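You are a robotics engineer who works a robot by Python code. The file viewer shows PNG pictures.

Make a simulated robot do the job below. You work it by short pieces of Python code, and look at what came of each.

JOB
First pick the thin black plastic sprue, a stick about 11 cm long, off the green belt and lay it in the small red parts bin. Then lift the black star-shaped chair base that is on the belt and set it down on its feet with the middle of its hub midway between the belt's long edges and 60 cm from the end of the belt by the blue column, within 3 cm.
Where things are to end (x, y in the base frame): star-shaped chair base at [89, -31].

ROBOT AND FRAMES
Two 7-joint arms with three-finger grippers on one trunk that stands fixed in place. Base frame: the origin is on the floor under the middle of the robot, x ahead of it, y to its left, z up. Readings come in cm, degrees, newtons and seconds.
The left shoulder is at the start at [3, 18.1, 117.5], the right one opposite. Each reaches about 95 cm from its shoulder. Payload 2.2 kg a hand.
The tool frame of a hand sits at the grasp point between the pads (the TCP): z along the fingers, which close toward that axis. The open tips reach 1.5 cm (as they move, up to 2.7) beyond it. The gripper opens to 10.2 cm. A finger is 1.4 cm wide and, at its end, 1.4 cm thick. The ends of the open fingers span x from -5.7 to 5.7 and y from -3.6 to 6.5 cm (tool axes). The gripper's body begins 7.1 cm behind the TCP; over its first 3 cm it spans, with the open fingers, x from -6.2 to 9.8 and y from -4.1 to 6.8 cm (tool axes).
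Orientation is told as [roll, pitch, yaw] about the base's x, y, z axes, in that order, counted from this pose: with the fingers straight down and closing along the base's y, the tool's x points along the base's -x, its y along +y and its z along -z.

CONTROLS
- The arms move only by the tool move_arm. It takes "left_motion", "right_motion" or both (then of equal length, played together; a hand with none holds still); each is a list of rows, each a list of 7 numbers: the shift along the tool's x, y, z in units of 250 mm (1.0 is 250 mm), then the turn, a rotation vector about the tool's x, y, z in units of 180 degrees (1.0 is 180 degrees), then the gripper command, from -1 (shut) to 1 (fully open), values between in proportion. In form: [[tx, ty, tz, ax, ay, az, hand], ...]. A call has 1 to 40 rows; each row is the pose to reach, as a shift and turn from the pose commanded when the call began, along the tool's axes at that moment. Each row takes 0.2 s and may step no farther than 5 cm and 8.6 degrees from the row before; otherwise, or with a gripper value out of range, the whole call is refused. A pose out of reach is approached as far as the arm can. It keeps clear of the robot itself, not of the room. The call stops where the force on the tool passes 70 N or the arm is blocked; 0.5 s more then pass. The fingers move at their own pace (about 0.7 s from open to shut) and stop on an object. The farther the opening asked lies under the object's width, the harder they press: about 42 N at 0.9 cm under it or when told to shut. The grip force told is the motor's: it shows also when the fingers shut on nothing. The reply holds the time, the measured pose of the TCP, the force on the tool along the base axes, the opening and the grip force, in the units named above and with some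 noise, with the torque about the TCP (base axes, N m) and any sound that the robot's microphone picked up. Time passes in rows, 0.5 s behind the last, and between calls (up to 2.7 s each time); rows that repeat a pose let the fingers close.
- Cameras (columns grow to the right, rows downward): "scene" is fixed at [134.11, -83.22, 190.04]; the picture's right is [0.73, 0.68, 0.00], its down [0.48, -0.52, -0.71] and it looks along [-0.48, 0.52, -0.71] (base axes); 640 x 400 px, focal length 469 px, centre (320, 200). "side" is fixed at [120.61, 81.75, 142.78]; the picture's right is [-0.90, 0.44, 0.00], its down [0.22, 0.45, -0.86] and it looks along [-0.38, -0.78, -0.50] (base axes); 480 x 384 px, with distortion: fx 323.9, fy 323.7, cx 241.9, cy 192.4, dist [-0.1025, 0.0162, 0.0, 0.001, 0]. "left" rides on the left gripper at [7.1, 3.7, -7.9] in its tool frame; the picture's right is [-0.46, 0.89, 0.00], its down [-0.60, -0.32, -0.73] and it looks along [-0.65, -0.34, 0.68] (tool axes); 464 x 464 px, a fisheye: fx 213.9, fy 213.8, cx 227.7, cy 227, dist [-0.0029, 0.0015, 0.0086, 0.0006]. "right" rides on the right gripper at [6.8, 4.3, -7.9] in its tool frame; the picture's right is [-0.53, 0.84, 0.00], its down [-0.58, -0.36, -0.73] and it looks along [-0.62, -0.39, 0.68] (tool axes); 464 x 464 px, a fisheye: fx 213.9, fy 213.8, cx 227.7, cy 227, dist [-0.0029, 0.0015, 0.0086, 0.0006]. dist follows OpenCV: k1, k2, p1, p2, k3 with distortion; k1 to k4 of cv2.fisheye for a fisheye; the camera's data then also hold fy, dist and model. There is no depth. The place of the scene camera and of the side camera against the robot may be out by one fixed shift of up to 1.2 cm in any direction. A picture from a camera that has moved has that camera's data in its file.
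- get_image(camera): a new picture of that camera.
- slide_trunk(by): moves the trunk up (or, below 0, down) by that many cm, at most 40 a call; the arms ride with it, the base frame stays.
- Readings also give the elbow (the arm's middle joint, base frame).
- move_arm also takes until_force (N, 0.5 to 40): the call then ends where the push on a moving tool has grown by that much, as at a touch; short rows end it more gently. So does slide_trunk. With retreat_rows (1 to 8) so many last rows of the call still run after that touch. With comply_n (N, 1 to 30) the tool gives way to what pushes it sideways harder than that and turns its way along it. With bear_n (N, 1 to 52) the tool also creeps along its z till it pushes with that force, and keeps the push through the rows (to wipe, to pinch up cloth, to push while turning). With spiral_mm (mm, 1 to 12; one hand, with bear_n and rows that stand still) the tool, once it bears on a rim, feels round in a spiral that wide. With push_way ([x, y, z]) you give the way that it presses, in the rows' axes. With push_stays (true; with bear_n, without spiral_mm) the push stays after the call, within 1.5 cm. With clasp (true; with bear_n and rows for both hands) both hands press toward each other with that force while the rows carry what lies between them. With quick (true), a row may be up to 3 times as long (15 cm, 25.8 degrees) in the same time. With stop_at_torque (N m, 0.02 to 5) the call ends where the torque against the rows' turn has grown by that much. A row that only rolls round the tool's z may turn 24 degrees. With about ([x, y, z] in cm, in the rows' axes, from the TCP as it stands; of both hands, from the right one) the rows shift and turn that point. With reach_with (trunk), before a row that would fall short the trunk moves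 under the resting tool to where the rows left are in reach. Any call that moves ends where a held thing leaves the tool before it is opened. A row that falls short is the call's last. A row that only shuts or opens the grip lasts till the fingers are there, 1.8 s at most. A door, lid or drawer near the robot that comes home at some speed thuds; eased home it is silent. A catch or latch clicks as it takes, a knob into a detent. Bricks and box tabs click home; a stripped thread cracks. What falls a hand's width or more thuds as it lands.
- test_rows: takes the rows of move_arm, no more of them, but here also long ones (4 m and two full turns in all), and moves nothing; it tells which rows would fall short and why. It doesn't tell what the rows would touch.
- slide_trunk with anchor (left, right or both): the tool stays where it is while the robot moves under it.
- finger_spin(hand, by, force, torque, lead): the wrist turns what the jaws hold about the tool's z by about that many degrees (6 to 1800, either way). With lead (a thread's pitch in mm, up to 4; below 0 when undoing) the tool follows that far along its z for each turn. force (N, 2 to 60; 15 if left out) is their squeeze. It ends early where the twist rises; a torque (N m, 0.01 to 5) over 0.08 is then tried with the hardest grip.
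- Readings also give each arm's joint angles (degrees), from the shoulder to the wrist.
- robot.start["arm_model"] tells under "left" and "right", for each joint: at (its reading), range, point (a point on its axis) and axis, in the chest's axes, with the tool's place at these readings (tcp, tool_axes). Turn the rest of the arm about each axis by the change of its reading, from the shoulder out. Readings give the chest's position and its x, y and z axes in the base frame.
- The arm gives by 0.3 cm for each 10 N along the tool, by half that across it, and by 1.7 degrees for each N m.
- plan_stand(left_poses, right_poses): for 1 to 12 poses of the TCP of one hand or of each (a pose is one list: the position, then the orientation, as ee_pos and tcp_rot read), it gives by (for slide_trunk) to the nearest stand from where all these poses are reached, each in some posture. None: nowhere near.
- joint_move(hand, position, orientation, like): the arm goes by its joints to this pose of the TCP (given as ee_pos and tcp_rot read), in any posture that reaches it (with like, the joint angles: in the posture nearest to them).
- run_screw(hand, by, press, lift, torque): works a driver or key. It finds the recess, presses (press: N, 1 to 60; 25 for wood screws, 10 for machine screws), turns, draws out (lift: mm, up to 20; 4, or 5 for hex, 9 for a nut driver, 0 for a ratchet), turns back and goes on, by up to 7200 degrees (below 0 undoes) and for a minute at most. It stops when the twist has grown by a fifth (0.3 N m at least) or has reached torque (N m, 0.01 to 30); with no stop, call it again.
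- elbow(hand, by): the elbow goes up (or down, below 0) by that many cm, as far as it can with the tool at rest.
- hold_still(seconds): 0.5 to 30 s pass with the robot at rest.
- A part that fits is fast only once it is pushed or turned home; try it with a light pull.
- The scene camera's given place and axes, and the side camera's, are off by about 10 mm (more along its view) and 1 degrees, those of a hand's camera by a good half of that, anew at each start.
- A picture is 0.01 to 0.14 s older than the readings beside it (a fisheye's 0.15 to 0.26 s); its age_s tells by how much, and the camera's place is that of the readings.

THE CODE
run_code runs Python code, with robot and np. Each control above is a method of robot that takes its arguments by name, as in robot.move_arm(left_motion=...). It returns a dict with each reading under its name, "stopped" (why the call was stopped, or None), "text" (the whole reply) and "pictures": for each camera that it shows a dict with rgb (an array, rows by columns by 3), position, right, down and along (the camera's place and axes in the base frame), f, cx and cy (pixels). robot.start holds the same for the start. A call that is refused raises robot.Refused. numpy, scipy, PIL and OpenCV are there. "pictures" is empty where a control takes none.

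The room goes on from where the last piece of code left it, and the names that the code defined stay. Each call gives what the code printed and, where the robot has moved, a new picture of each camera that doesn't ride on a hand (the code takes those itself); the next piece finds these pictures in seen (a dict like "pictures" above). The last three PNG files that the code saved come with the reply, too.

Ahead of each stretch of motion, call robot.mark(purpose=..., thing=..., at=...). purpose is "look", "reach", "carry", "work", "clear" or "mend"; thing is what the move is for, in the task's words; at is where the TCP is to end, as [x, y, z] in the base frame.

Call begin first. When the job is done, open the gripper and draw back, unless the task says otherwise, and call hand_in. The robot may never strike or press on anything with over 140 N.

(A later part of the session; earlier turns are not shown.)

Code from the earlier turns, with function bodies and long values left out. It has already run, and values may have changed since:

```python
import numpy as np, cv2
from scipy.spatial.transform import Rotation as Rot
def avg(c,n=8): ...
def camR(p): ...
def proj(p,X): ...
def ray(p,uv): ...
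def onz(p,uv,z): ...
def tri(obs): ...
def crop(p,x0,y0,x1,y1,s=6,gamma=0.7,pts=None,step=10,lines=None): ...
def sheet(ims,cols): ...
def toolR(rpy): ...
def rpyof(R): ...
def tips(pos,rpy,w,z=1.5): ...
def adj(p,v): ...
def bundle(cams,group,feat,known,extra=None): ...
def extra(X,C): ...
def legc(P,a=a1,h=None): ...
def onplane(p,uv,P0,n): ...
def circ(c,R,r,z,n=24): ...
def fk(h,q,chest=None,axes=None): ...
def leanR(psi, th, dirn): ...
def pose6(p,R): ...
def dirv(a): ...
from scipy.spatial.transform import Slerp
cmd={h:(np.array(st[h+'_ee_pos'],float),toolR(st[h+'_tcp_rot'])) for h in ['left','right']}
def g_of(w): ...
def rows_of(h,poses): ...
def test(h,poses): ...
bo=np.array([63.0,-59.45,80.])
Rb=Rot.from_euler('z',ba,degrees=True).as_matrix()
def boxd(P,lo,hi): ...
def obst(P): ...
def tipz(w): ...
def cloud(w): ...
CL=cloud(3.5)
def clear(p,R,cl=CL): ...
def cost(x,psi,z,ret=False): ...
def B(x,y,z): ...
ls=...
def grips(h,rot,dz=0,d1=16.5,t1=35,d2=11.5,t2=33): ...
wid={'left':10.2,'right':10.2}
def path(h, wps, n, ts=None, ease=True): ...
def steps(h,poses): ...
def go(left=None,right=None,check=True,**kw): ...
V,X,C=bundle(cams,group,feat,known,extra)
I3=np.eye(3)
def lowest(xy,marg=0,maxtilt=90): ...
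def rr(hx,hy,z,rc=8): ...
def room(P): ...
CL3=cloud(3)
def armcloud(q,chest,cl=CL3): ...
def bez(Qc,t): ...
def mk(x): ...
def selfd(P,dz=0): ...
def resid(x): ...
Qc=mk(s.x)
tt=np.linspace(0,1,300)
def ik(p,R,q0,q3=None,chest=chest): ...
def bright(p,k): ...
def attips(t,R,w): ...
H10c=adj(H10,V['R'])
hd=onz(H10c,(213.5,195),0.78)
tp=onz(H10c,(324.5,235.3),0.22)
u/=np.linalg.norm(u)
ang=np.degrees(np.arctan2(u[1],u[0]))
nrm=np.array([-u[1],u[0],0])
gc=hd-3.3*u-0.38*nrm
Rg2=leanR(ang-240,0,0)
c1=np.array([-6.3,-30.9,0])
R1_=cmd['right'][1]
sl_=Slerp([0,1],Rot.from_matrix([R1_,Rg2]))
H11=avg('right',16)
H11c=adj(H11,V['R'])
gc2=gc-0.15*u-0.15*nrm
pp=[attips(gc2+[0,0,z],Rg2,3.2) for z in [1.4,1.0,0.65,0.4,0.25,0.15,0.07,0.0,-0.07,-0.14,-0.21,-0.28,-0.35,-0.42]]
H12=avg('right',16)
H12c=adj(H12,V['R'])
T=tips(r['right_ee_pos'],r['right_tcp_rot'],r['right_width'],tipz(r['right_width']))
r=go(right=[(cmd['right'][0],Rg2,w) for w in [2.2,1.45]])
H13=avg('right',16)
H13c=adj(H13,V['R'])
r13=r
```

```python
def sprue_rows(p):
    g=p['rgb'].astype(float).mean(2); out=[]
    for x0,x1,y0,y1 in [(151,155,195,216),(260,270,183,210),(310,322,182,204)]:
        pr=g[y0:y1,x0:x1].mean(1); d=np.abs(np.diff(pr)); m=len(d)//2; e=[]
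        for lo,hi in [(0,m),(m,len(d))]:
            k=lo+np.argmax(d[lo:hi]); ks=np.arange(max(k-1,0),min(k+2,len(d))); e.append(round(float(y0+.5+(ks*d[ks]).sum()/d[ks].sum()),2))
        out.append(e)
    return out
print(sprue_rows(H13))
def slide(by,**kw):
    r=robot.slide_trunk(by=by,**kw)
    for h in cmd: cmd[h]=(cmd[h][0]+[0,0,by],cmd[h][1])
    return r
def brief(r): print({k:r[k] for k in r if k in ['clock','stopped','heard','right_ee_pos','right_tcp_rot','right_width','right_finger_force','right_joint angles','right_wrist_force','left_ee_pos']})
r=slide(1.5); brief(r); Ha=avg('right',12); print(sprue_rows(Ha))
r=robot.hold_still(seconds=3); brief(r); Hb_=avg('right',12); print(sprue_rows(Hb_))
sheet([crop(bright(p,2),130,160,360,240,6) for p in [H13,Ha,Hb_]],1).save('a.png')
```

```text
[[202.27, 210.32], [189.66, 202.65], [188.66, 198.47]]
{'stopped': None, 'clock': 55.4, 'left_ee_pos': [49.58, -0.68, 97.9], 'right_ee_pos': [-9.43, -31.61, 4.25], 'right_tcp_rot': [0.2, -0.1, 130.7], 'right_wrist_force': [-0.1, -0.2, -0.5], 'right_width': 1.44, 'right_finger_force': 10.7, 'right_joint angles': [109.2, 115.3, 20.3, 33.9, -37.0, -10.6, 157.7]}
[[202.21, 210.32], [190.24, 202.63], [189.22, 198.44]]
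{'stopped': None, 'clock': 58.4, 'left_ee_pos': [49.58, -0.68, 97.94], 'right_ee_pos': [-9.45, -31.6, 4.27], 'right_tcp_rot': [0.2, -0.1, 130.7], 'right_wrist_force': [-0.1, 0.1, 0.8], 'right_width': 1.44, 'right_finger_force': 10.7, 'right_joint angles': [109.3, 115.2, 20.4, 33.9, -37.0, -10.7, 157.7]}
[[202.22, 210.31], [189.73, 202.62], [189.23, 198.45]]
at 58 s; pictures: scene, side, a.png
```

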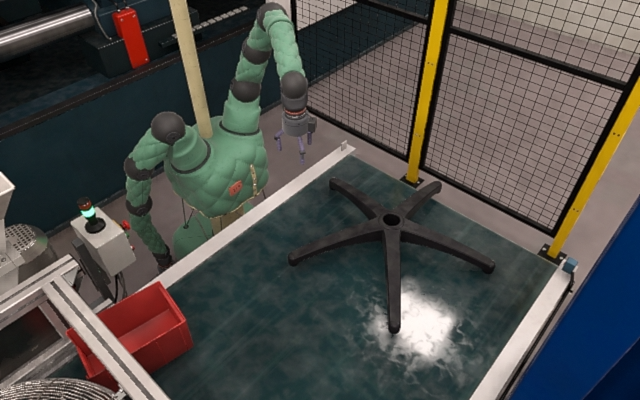

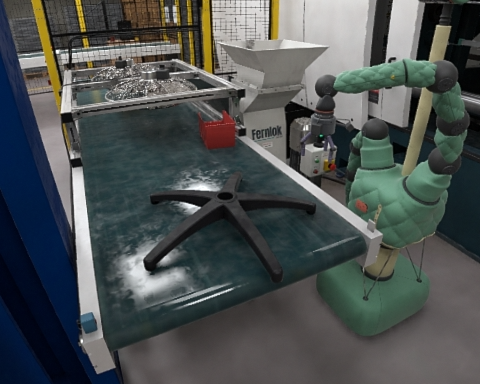

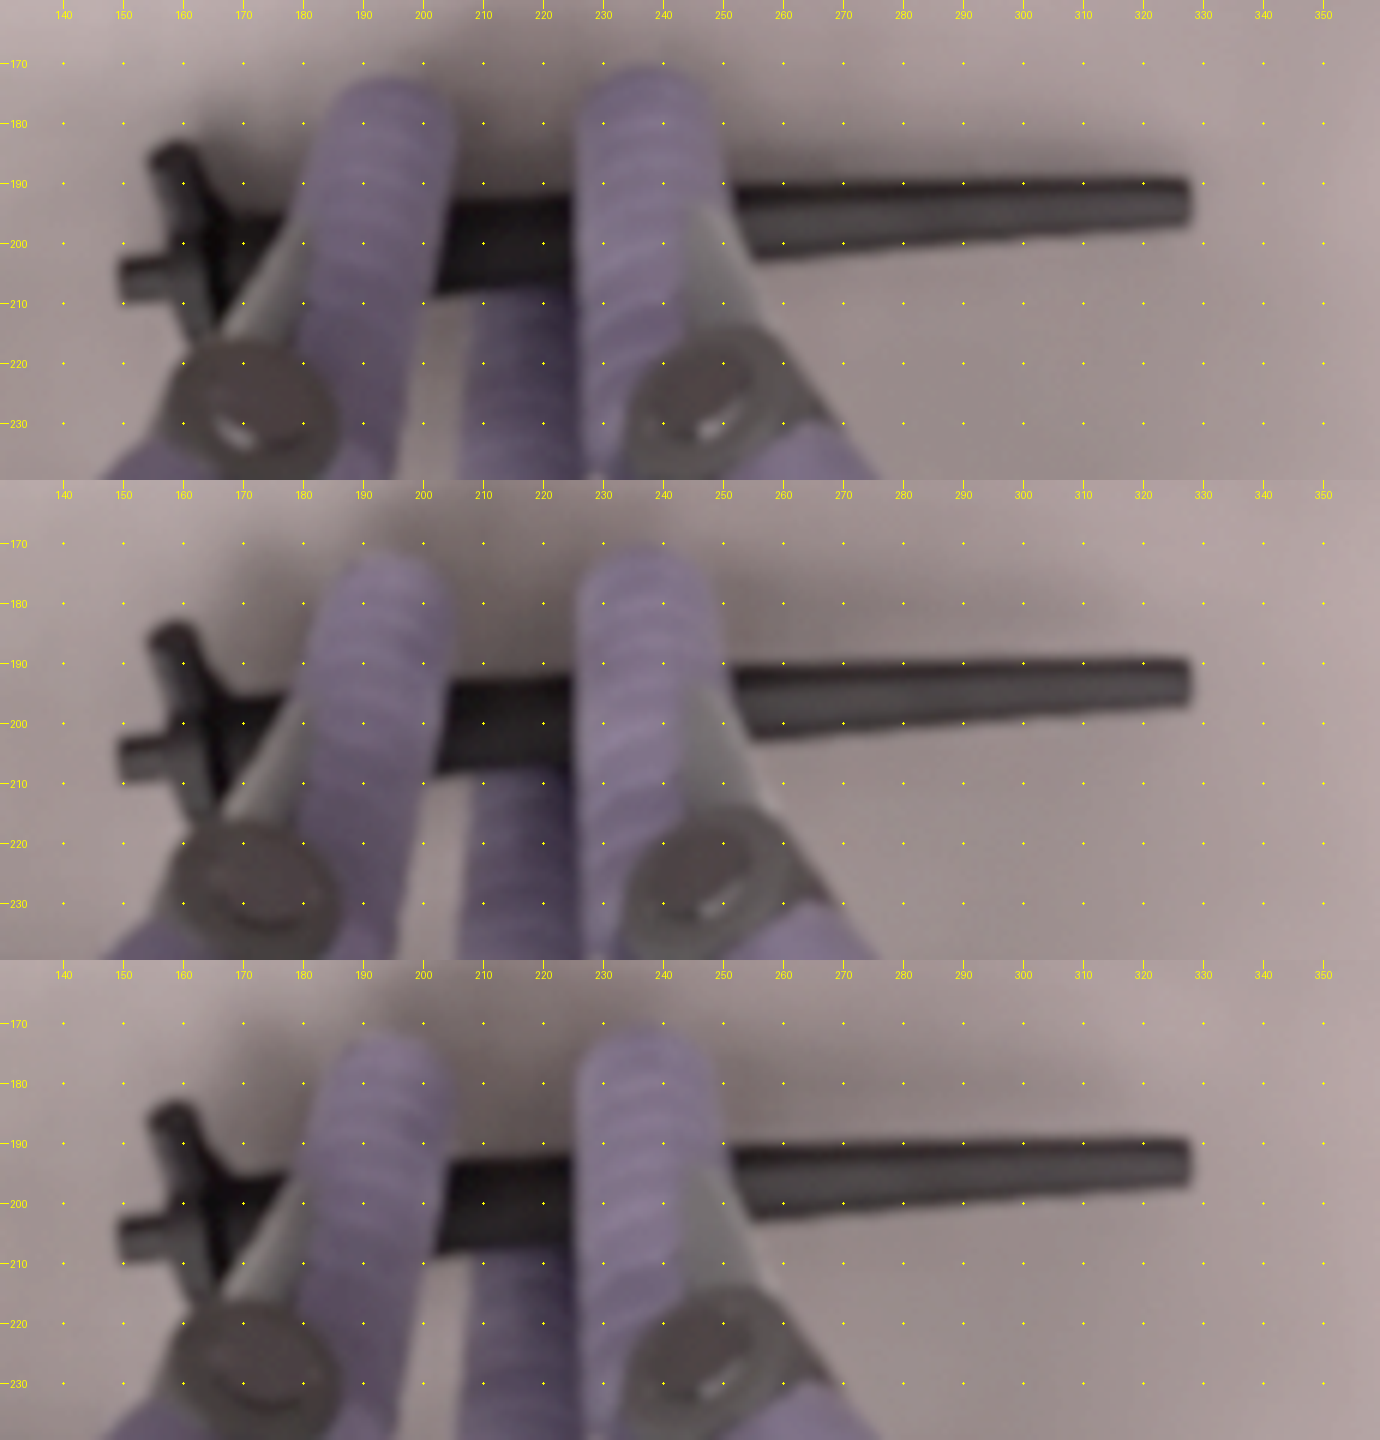

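```python
pg=np.array(r13['right_ee_pos']); Rg=toolR(r13['right_tcp_rot'])
sp=np.array([np.r_[onz(H13c,uv,z),ra] for uv,z,ra in [((150,206),.8,.25),((162,205),.78,.8),((157.5,185),.8,.2),((215,200),.6,.45),((327,193),.22,.25)]])
sp=np.vstack([sp,2*sp[1]-sp[2]]); sp[-1,3]=.2
SP=np.c_[(sp[:,:3]-pg)@Rg,sp[:,3]]; print(SP.round(2))
r=slide(24.4); print(r['text']); Ha=avg('right',8); print(sprue_rows(Ha))
q=np.array(r['right_joint angles']); chest=np.array(r['chest position'])
cmd['right']=(np.array(r['right_ee_pos']),cmd['right'][1]); cmd['left']=(np.array(r['left_ee_pos']),toolR(r['left_tcp_rot']))
Qb=Qc[::-1].copy(); Qb[0]=q; Qb[:,4]=np.linspace(q[4],-32,6); Qb[1:4,4]=-20; Qb[:,6]=[q[6],125,120,120,120,122]
p0m,R0m,_=fk('right',q,chest,I3); off=cmd['right'][0]-p0m; print(off)
qq=bez(Qb,tt); PP=np.array([fk('right',q_,chest,I3)[0] for q_ in qq]); sl=np.r_[0,np.cumsum(np.linalg.norm(np.diff(PP,axis=0),axis=1))]
for q_ in bez(Qb,np.interp(np.linspace(0,1,21)*sl[-1],sl,tt)):
    P,p,R,pts=armcloud(q_,chest,np.vstack([CL3,SP]))
    print(q_.round(0),p.round(1),rpyof(R).round(0),(room(P[:,:3])-P[:,3]).min(1).round(0),(selfd(P[:,:3])-P[:,3]).min(1).round(1))
```

```text
[[ 2.13 -3.81  1.81  0.25]
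 [ 1.73 -3.1   1.84  0.8 ]
 [ 3.03 -2.23  1.82  0.2 ]
 [ 0.11 -0.17  2.03  0.45]
 [-3.4   6.25  2.44  0.25]
 [ 0.43 -3.97  1.86  0.2 ]]
clock: 62.0
left_ee_pos: [49.64, -0.64, 122.3]
left_tcp_rot: [0.0, 0.1, -0.1]
left_wrist_force: [0.1, 0.2, 0.2]
left_ft_torque: [0.0, 0.04, -0.01]
left_width: 10.0
left_finger_force: 0.0
left_joint angles: [-30.3, 24.7, 6.7, 83.7, -17.8, 76.0, 36.2]
left_elbow: [20.85, 18.71, 149.85]
right_ee_pos: [-9.36, -31.58, 28.62]
right_tcp_rot: [0.2, 0.0, 130.7]
right_wrist_force: [0.2, -0.2, -0.8]
right_ft_torque: [-0.04, 0.05, 0.01]
right_width: 1.44
right_finger_force: 10.3
right_joint angles: [109.3, 114.5, 21.5, 33.6, -36.7, -10.7, 157.3]
right_elbow: [-6.14, -34.01, 86.2]
trunk travel left (down, up): [-26.0, 28.0]
chest position: [0.1, -0.17, 117.29]
chest axes: [[1.0, 0.0, -0.0013], [0.0, 1.0, 0.0012], [0.0013, -0.0012, 1.0]]
[[202.12, 210.31], [190.26, 202.57], [189.32, 198.39]]
[-0.03310474  0.11192026 -0.20028203]
[109. 114.  22.  34. -37. -11. 157.] [ -9.3 -31.7  28.8] [  0.   0. 131.] [45.  6.  7. 13. 19. 57.] [ 4.4 11.4 11.2]
[103. 115.  24.  34. -34. -14. 153.] [ -3.6 -30.   28.4] [ -2.   3. 138.] [42.  7.  5. 12. 21. 55.] [4.5 9.9 9.5]
[ 96. 114.  26.  35. -32. -17. 148.] [  2.  -28.3  28.6] [ -4.   5. 147.] [37.  8.  5. 12. 22. 52.] [4.9 8.8 8. ]
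[ 88. 111.  29.  38. -29. -18. 142.] [  7.7 -26.7  29.7] [ -6.   8. 157.] [31.  8.  6. 11. 22. 48.] [5.6 8.7 7. ]
[ 80. 105.  33.  43. -26. -18. 136.] [ 13.1 -26.2  32.1] [ -7.  10. 168.] [24.  7.  6.  9. 20. 44.] [ 7.3 10.4  6. ]
[ 72.  95.  36.  49. -24. -16. 131.] [ 17.6 -26.9  35.9] [ -9.  11. 179.] [18.  6.  8.  8. 18. 38.] [10.2 14.1  6.5]
[ 66.  84.  40.  56. -23. -12. 128.] [ 21.  -28.3  40.6] [ -11.   10. -173.] [14.  6. 10.  8. 15. 34.] [13.2 19.   7.8]
[ 62.  73.  43.  62. -23.  -6. 125.] [ 23.2 -29.8  45.9] [ -13.    9. -166.] [11.  7. 13. 10. 13. 30.] [15.1 24.5  9.4]
[ 58.  62.  47.  68. -22.  -0. 124.] [ 24.4 -31.2  51.5] [ -15.    8. -161.] [ 9.  9. 15. 12. 12. 28.] [16.7 30.4 11. ]
[ 56.  50.  50.  73. -23.   6. 122.] [ 24.9 -32.5  57.3] [ -17.    6. -156.] [ 8. 10. 17. 14. 12. 27.] [18.2 36.4 12.3]
[ 54.  39.  53.  78. -23.  13. 121.] [ 24.8 -33.7  63.1] [ -18.    4. -152.] [ 8. 10. 17. 15. 12. 26.] [18.  42.2 13.3]
[ 51.  28.  55.  82. -25.  21. 121.] [ 24.7 -35.2  68.9] [ -19.    2. -148.] [ 7. 11. 18. 17. 12. 24.] [17.7 48.  14.6]
[ 49.  18.  56.  84. -26.  29. 121.] [ 25.1 -37.3  74.4] [ -19.   -1. -143.] [ 6. 11. 18. 17. 13. 22.] [17.3 53.9 16.7]
[ 46.  12.  56.  84. -28.  36. 121.] [ 27.1 -40.   79.3] [ -17.   -3. -140.] [ 6. 13. 21. 18. 13. 21.] [19.7 59.4 19.9]
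[ 42.   9.  53.  82. -29.  41. 121.] [ 30.6 -42.7  83.3] [ -14.   -5. -137.] [ 8. 16. 26. 20. 12. 18.] [23.8 64.2 23.9]
[ 38.   9.  50.  79. -30.  44. 121.] [ 35.  -44.9  86.6] [ -10.   -6. -134.] [ 8. 21. 32. 23. 10. 14.] [28.2 68.5 28.3]
[ 35.  11.  46.  76. -31.  46. 121.] [ 39.9 -46.4  89.6] [  -5.   -6. -132.] [ 6. 27. 38. 28.  9. 11.] [28.1 72.5 32.7]
[ 31.  14.  41.  73. -32.  47. 121.] [ 45.1 -47.2  92.4] [  -1.   -6. -131.] [ 9. 33. 43. 34.  8.  6.] [27.9 76.4 37.1]
[ 28.  18.  36.  70. -32.  47. 122.] [ 50.4 -47.2  95.1] [   4.   -5. -129.] [11. 39. 49. 39. 12.  4.] [27.6 80.2 41.4]
[ 24.  22.  31.  68. -32.  47. 122.] [ 55.7 -46.5  97.7] [   9.   -3. -127.] [14. 44. 55. 45. 16.  6.] [27.2 84.  45.7]
[ 21.  26.  26.  65. -32.  47. 122.] [ 60.8 -45.1 100.3] [  13.   -2. -126.] [16. 50. 61. 47. 18.  9.] [26.8 87.7 49.7]
at 62 s; pictures: scene, side
```

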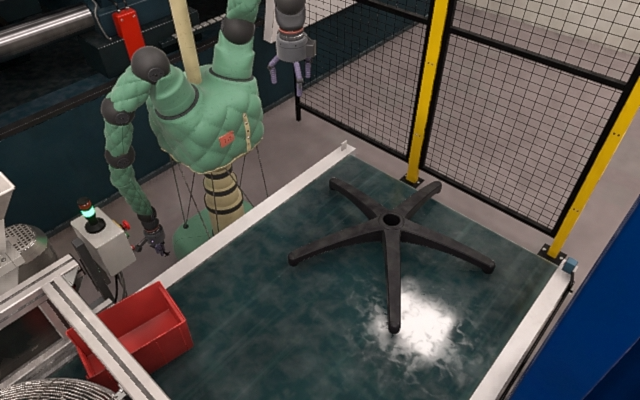

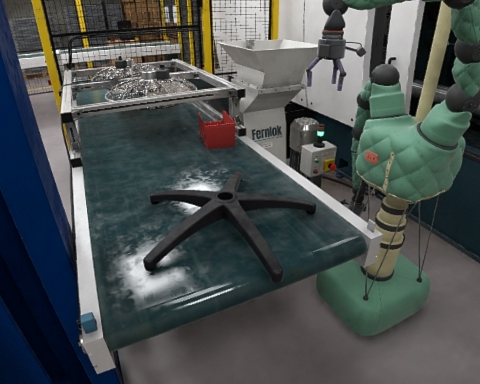

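```python
n=36; t=np.arange(1,n+1)/n; ss=(t-0.7*np.sin(2*np.pi*t)/(2*np.pi))*0.72
up=[]
for q_ in bez(Qb,np.interp(ss*sl[-1],sl,tt)):
    p,R,_=fk('right',q_,chest,I3); up.append((p+off,Rot.from_matrix(R).as_matrix(),1.45))
print(steps('right',up))
robot.mark(purpose='carry',thing='thin black plastic sprue',at=[63.4,-69.2,84.0])
r=go(right=up); Ha=avg('right',8); print(sprue_rows(Ha))
crop(bright(Ha,1.5),130,140,360,260,5).save('a.png')
Rbin=leanR(-162,24.5,129); pb=np.array([63.4,-69.4,83.9]); pre=np.array([61.0,-67.0,98.0])
W=pb+SP[:,:3]@Rbin.T; print(((W-bo)@Rb).round(1),(W[:,2]-SP[:,3]).round(2),clear(pb,Rbin).round(1))
wps=[(np.array([41,-47,94.]),toolR([-3,-7,-140]),1.45),(np.array([52,-53,101.]),leanR(-150,15,110),1.45),(np.array([59.5,-61.5,101]),leanR(-159,22,125),1.45),(pre,Rbin,1.45)]
pp=path('right',wps,22); print(steps('right',pp),test('right',pp))
both=np.vstack([CL3,SP])
for p,R,w in pp[1::2]: print(p.round(1),clear(p,R,both).min().round(1),(room(p+both[:,:3]@R.T)-both[:,3]).min(1).round(0))
```

```text
(np.float64(4.04), np.float64(6.75))
clock: 70.4
left_ee_pos: [49.62, -0.67, 122.27]
left_tcp_rot: [0.0, 0.1, -0.1]
left_wrist_force: [-0.4, 0.4, 0.2]
left_ft_torque: [0.03, 0.0, -0.01]
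left_width: 10.0
left_finger_force: 0.0
left_joint angles: [-30.3, 25.6, 4.4, 85.9, -17.9, 75.3, 36.4]
left_elbow: [20.86, 18.82, 150.65]
right_ee_pos: [32.29, -43.55, 84.45]
right_tcp_rot: [-12.7, -5.6, -135.8]
right_wrist_force: [0.1, 0.3, 0.0]
right_ft_torque: [0.01, 0.03, 0.03]
right_width: 1.44
right_finger_force: 11.0
right_joint angles: [40.8, 19.3, 32.3, 95.8, -33.0, 37.5, 125.2]
right_elbow: [20.61, -41.38, 137.11]
right joints allow a turn about the tool's z of: [50.0, -300.0]
trunk travel left (down, up): [-26.0, 28.0]
chest position: [0.4, -0.25, 117.53]
chest axes: [[1.0, 0.0, -0.0027], [0.0, 1.0, 0.0015], [0.0027, -0.0015, 1.0]]
[[195.87, 205.38], [190.29, 202.59], [191.91, 192.6]]
[[  2.9  -6.    1.1]
 [  2.9  -6.8   1.3]
 [  4.3  -6.9   1.8]
 [  2.7 -10.1   2. ]
 [  2.4 -17.3   3.6]
 [  1.4  -6.7   0.7]] [80.84 80.49 81.63 81.55 83.35 80.54] [1.3 1.7 1.7 7.  5.3 7.9 7. ]
(np.float64(3.49), np.float64(4.65)) every row is in reach
[ 33.3 -43.9  85.9] 17.7 [ 9. 19. 30. 22. 11. 16.]
[ 34.9 -44.5  87.9] 16.6 [ 9. 22. 32. 23. 11. 15.]
[ 37.4 -45.4  90.6] 15.5 [ 8. 25. 36. 26.  9. 13.]
[ 40.9 -47.   93.9] 14.2 [10. 30. 41. 30.  8. 11.]
[ 45.6 -49.1  97.9] 10.0 [14. 36. 47. 35.  6.  6.]
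[ 50.8 -52.1 100.8] 8.0 [16. 42. 53. 41.  7.  7.]
[ 55.4 -56.  101. ] 6.2 [17. 46. 57. 45.  8.  5.]
[ 58.8 -60.1 101. ] 5.3 [17. 49. 61. 49.  9.  5.]
[ 60.2 -63.2 100.5] 4.1 [16. 50. 62. 50.  9.  4.]
[ 60.8 -65.4  99.2] 2.4 [15. 50. 63. 50.  8.  3.]
[ 61. -67.  98.] 2.4 [14. 50. 63. 50.  7.  2.]
at 70 s; pictures: scene, side, a.png
```

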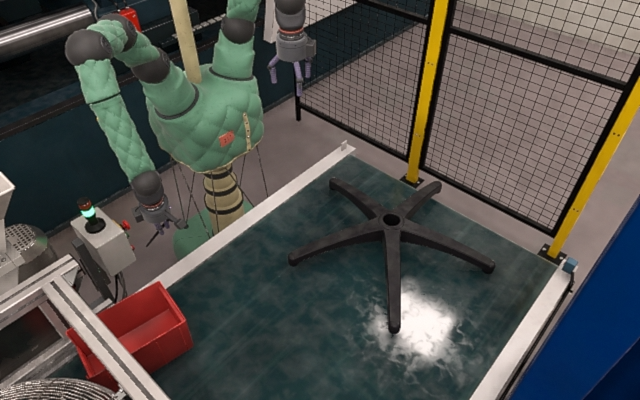

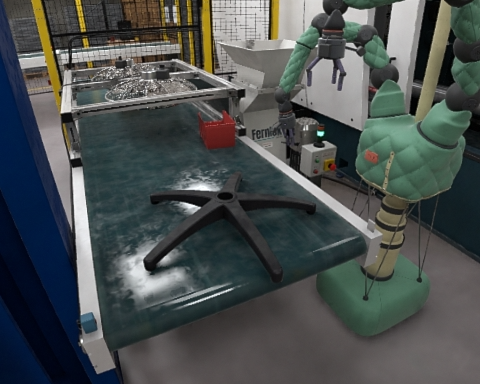

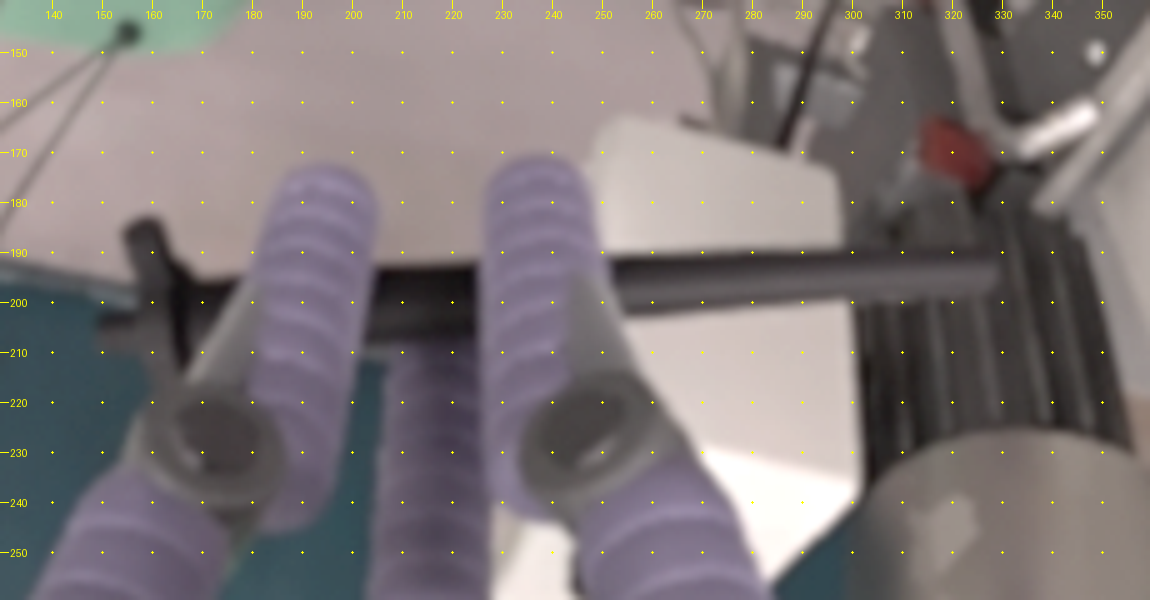

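```python
r=go(right=pp)
H4=avg('right',4); S4=avg('scene',4); D4=avg('side',4)
p_=np.array(r['right_ee_pos']); R_=toolR(r['right_tcp_rot']); pts=np.r_[p_+SP[:,:3]@R_.T,(p_+CL[:,:3]@R_.T)[128:149]]
crop(adj(H4,V['R']),40,20,420,340,4,lines=ls[:2],pts=pts[:6]).save('a.png')
sheet([crop(adj(S4,V['S']),40,200,200,380,5,pts=pts),crop(adj(D4,V['D']),180,50,280,160,8,pts=pts)],2).save('b.png')
```

```text
clock: 75.4
left_ee_pos: [49.63, -0.67, 122.27]
left_tcp_rot: [0.0, 0.1, -0.1]
left_wrist_force: [0.1, 1.8, -0.3]
left_ft_torque: [0.02, 0.0, 0.01]
left_width: 10.0
left_finger_force: 0.1
left_joint angles: [-30.3, 25.4, 4.4, 86.1, -17.9, 75.2, 36.4]
left_elbow: [20.75, 19.06, 150.74]
right_ee_pos: [61.2, -66.95, 97.78]
right_tcp_rot: [23.0, 8.3, -160.1]
right_wrist_force: [0.3, 0.1, -1.0]
right_ft_torque: [0.0, -0.01, 0.0]
right_width: 1.44
right_finger_force: 10.5
right_joint angles: [36.4, 42.3, 13.7, 49.9, -31.5, 40.8, 140.5]
right_elbow: [27.46, -42.28, 131.6]
right joints allow a turn about the tool's z of: [30.0, -310.0]
trunk travel left (down, up): [-26.0, 28.0]
chest position: [0.39, -0.16, 117.57]
chest axes: [[1.0, 0.0, -0.0033], [0.0, 1.0, 0.002], [0.0033, -0.002, 1.0]]
at 75 s; pictures: scene, side, a.png, b.png
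```

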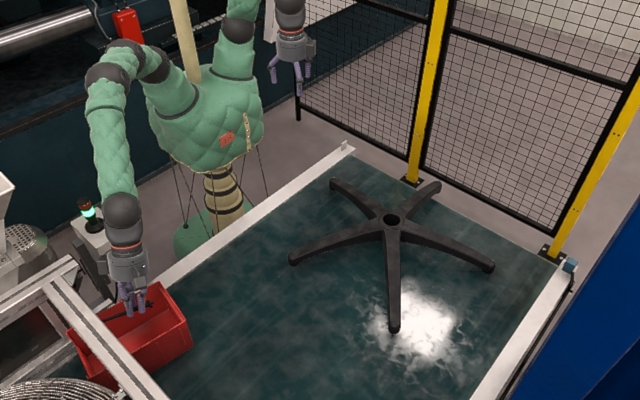

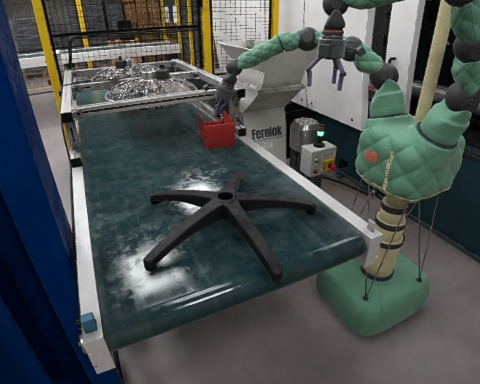

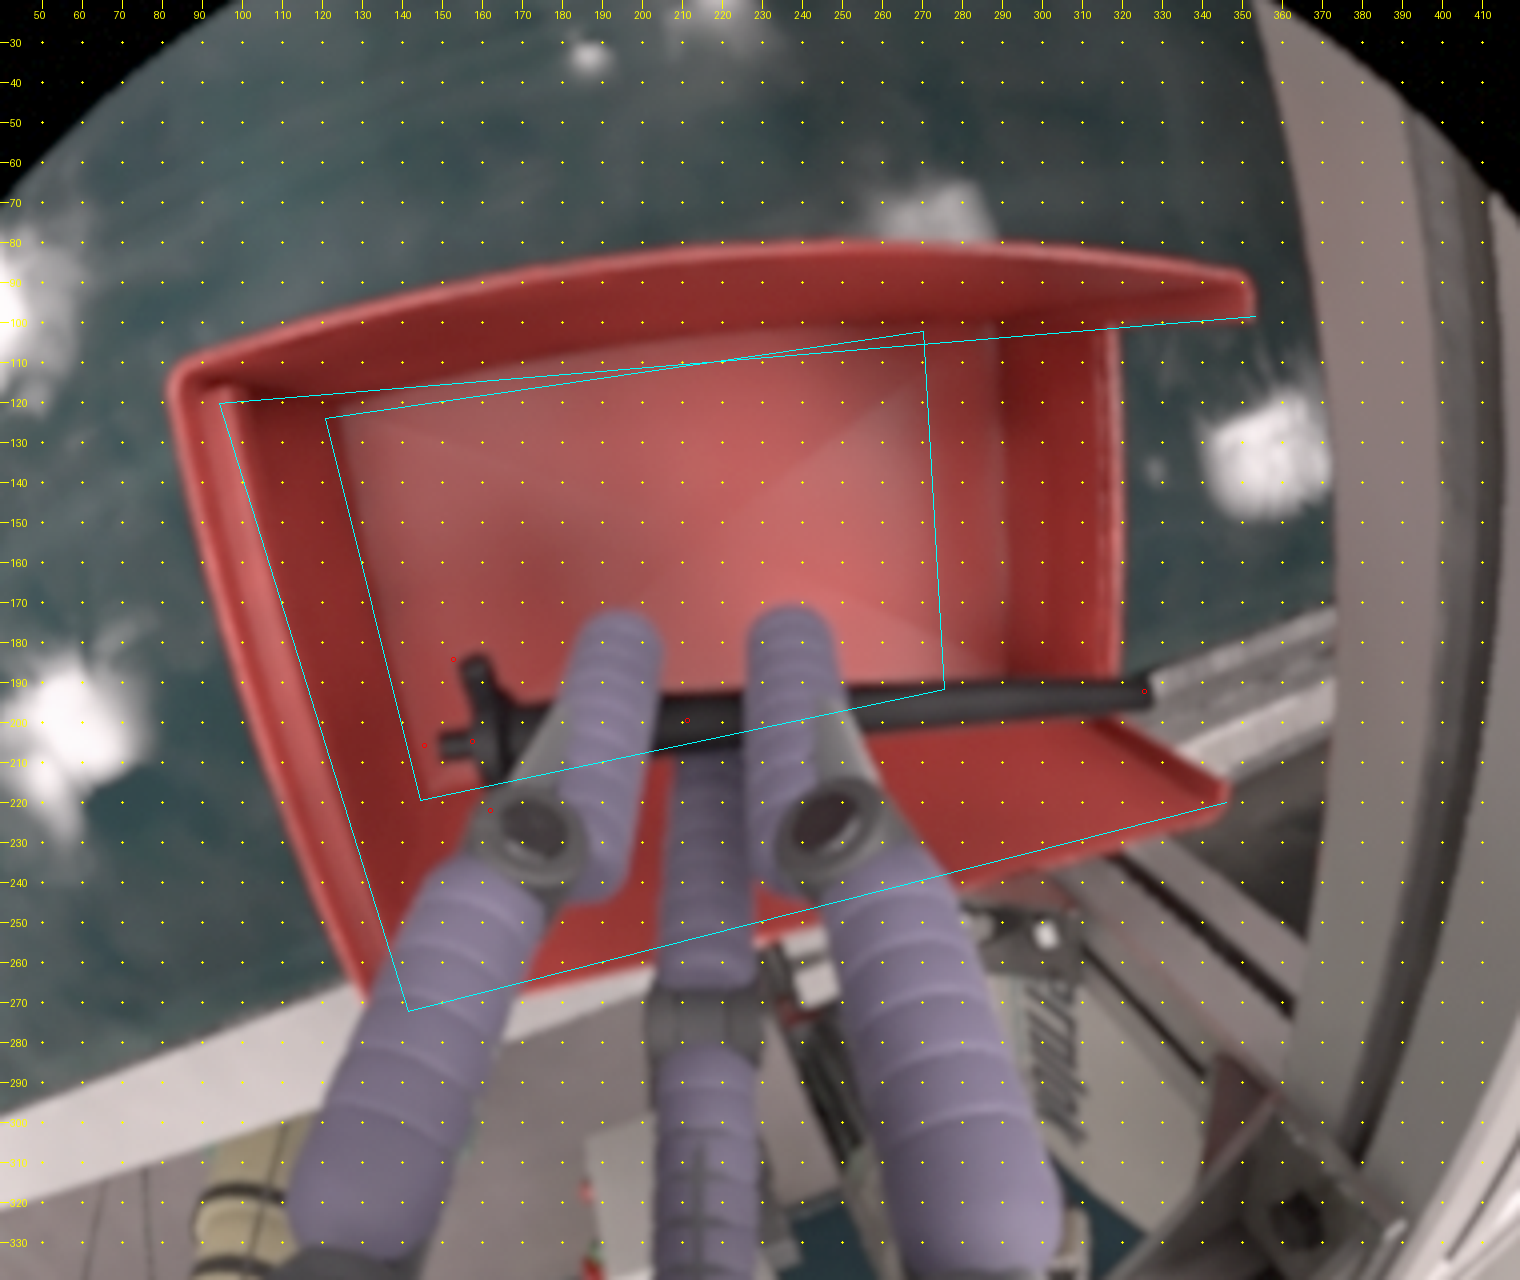

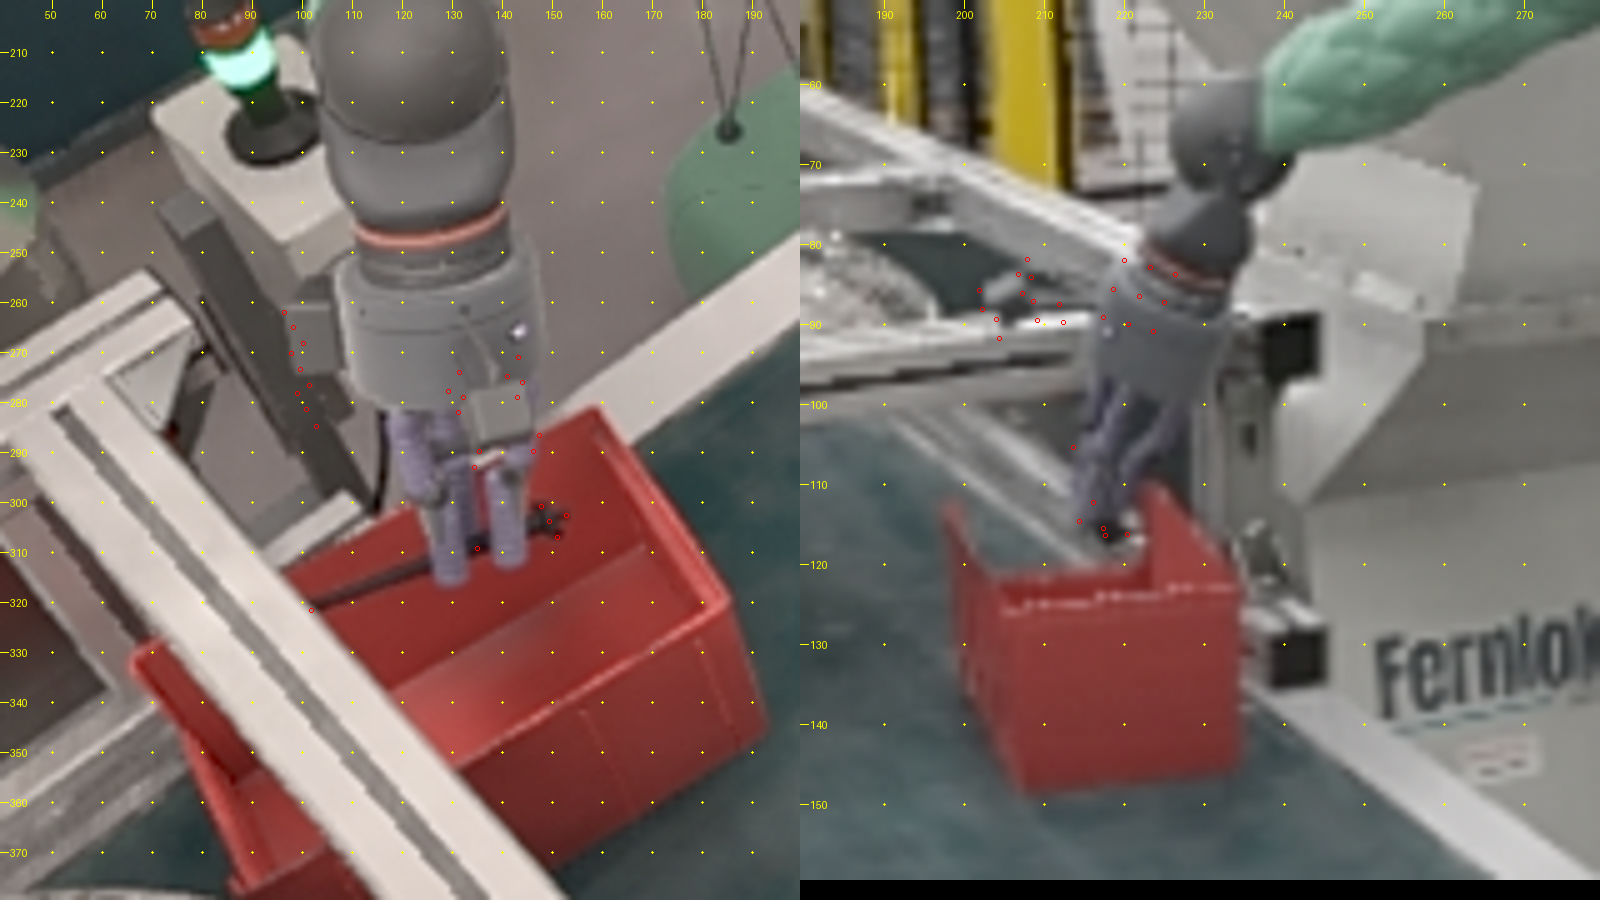

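```python
pb=np.array([63.35,-69.45,84.05])
pp=path('right',[(pb,Rbin,1.45)],12)
print(min(clear(p,R,both).min() for p,R,w in pp))
r=go(right=pp,until_force=3)
H4=avg('right',4); S4=avg('scene',4); D4=avg('side',4)
crop(adj(H4,V['R']),40,60,420,340,4).save('a.png')
sheet([crop(adj(S4,V['S']),50,230,210,400,5),crop(adj(D4,V['D']),180,60,280,165,8)],2).save('b.png')
```

```text
1.3535488189361746
clock: 81.6
left_ee_pos: [49.61, -0.66, 122.27]
left_tcp_rot: [0.0, 0.1, -0.1]
left_wrist_force: [0.2, 0.3, -0.1]
left_ft_torque: [0.02, -0.01, -0.01]
left_width: 10.0
left_finger_force: 0.0
left_joint angles: [-30.3, 25.3, 4.4, 86.1, -17.9, 75.2, 36.5]
left_elbow: [20.75, 19.06, 150.74]
right_ee_pos: [63.49, -69.58, 84.1]
right_tcp_rot: [23.0, 8.3, -160.1]
right_wrist_force: [-0.3, 0.1, 1.2]
right_ft_torque: [0.06, -0.01, -0.01]
right_width: 1.44
right_finger_force: 11.0
right_joint angles: [39.9, 68.2, 6.1, 30.3, -28.2, 40.2, 135.0]
right_elbow: [30.84, -43.14, 117.62]
right joints allow a turn about the tool's z of: [40.0, -300.0]
trunk travel left (down, up): [-26.0, 28.0]
chest position: [0.39, -0.15, 117.57]
chest axes: [[1.0, 0.0, -0.0033], [0.0, 1.0, 0.0019], [0.0033, -0.0019, 1.0]]
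at 82 s; pictures: scene, side, a.png, b.png
```

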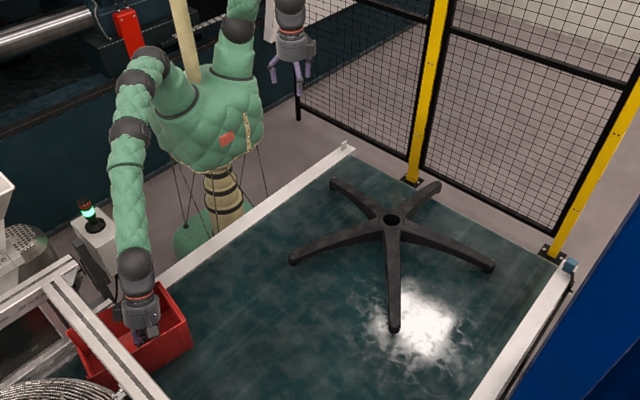

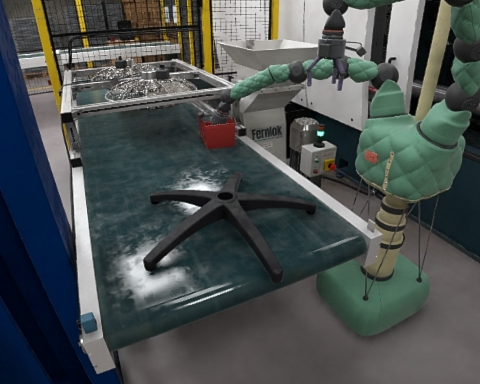

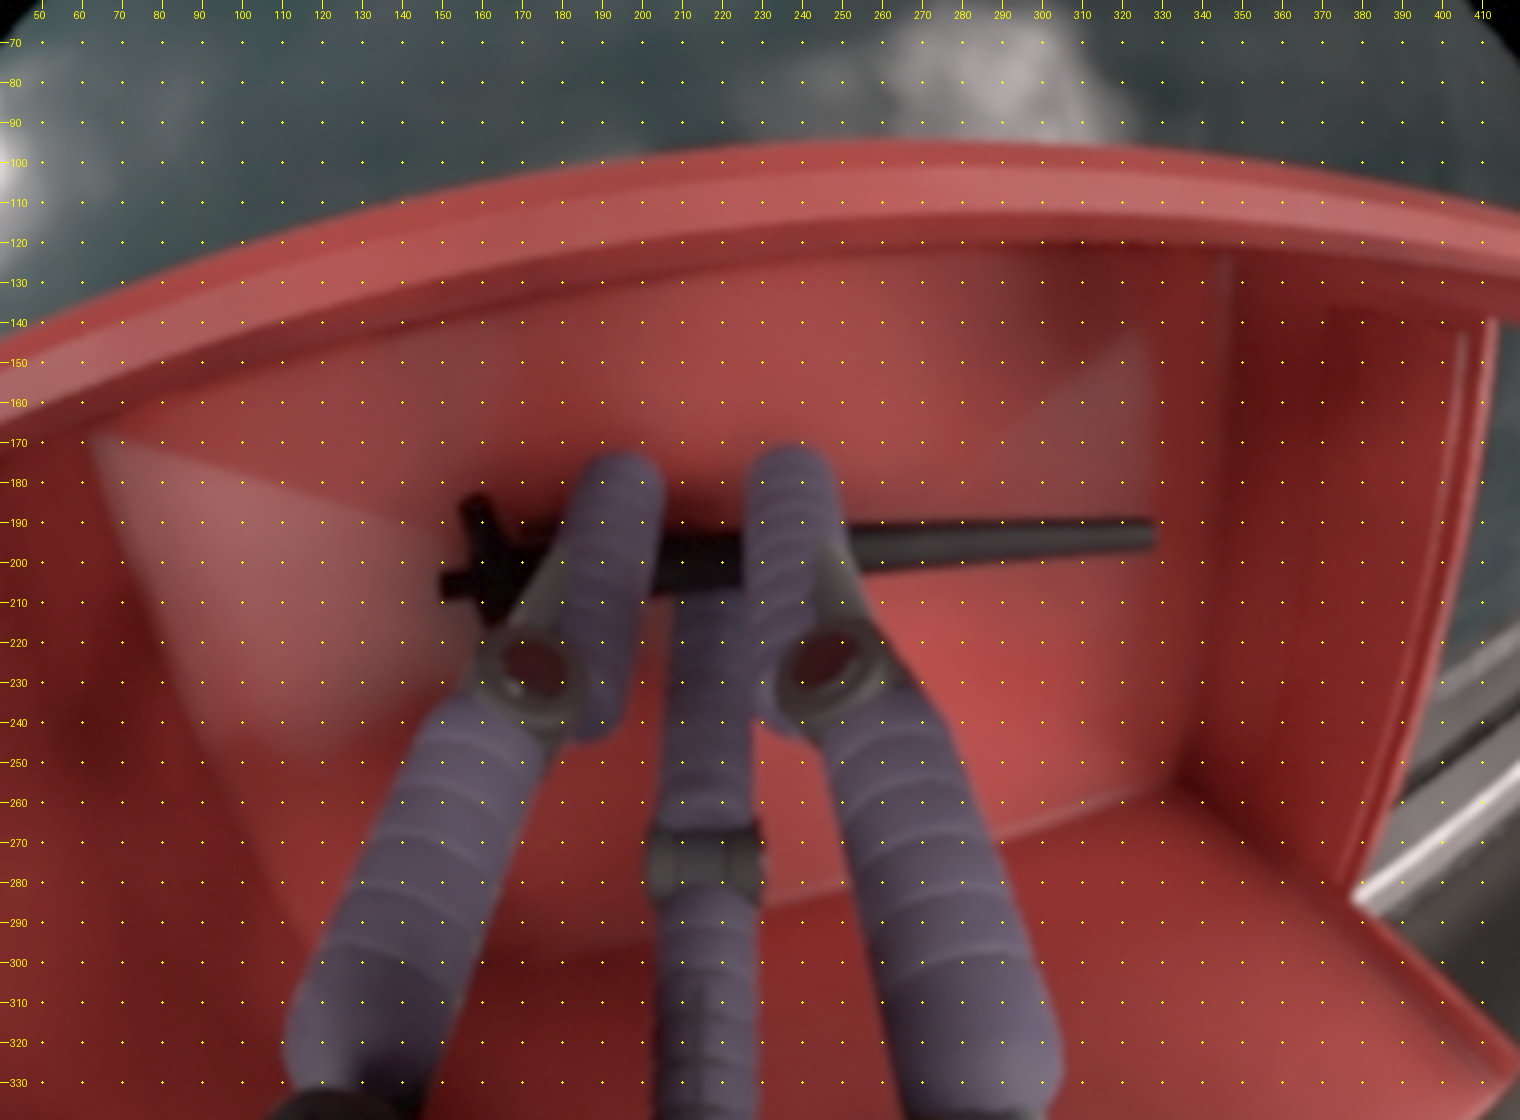

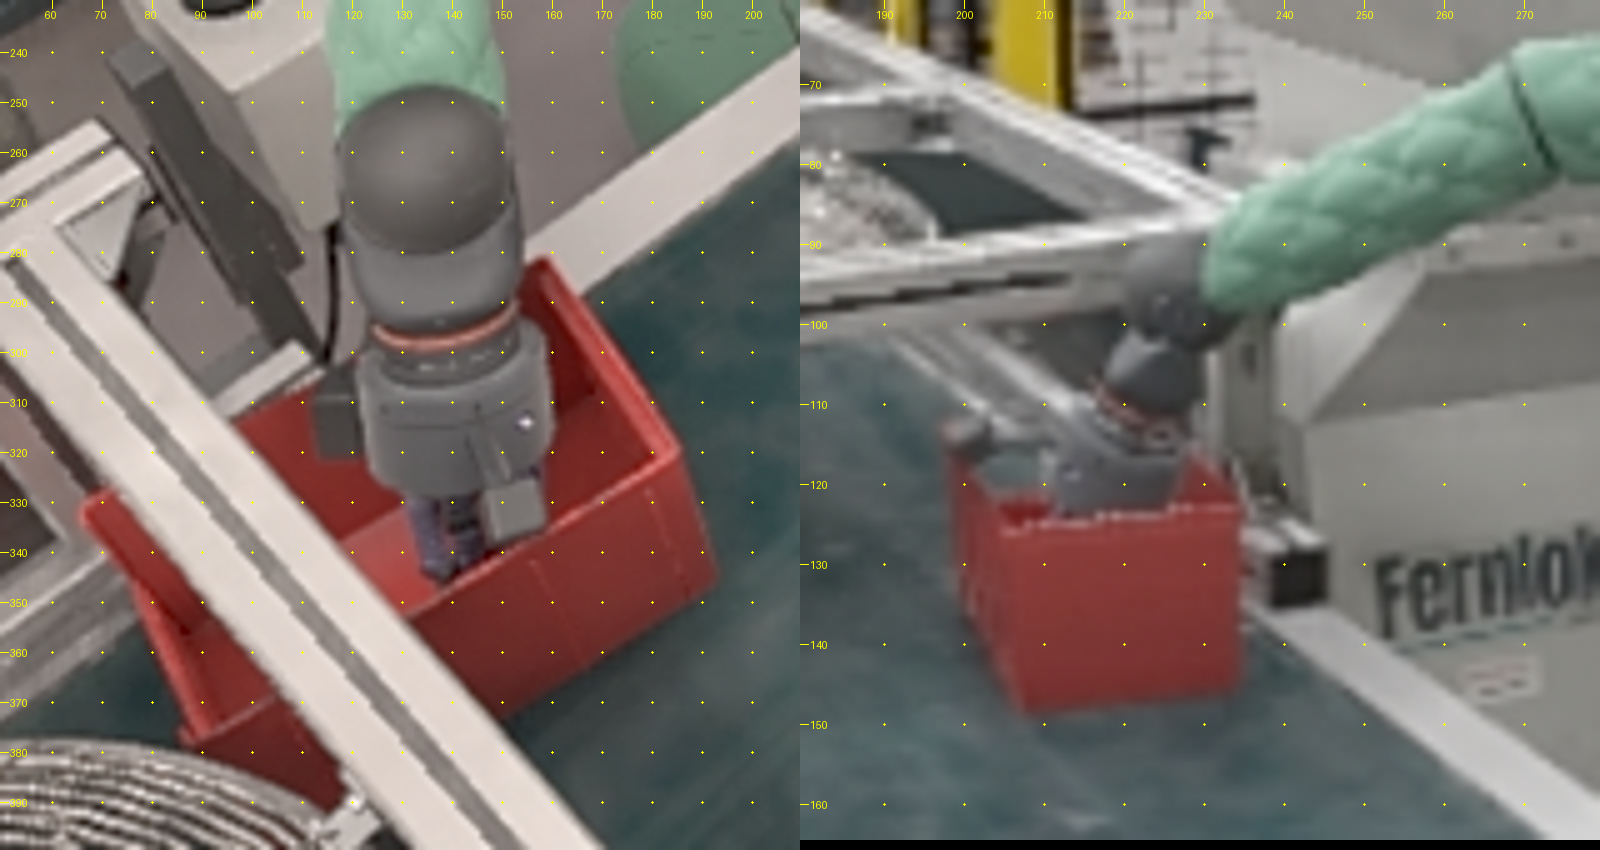

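```python
out=np.array([60.8,-66.7,99.0])
robot.mark(purpose='clear',thing='thin black plastic sprue',at=[float(v) for v in out])
wid['right']=3.3
pp=[(pb,Rbin,3.3)]+path('right',[(out,Rbin,3.3)],8)
r=go(right=pp)
H4=avg('right',4)
crop(adj(H4,V['R']),40,40,420,300,4).save('a.png')
```

```text
clock: 85.2
left_ee_pos: [49.63, -0.68, 122.27]
left_tcp_rot: [0.0, 0.1, -0.1]
left_wrist_force: [0.1, 0.9, 0.6]
left_ft_torque: [0.0, 0.01, 0.0]
left_width: 10.0
left_finger_force: 0.1
left_joint angles: [-30.3, 25.4, 4.4, 86.1, -17.9, 75.2, 36.5]
left_elbow: [20.75, 19.06, 150.74]
right_ee_pos: [60.98, -66.72, 98.98]
right_tcp_rot: [23.0, 8.3, -160.1]
right_wrist_force: [0.4, -1.5, 0.1]
right_ft_torque: [0.0, 0.02, 0.01]
right_width: 3.13
right_finger_force: 0.1
right_joint angles: [36.1, 39.8, 15.3, 50.2, -31.4, 41.4, 140.5]
right_elbow: [26.93, -42.09, 132.61]
right joints allow a turn about the tool's z of: [30.0, -310.0]
trunk travel left (down, up): [-26.0, 28.0]
chest position: [0.39, -0.16, 117.57]
chest axes: [[1.0, 0.0, -0.0033], [0.0, 1.0, 0.0019], [0.0033, -0.0019, 1.0]]
at 85 s; pictures: scene, side, a.png
```

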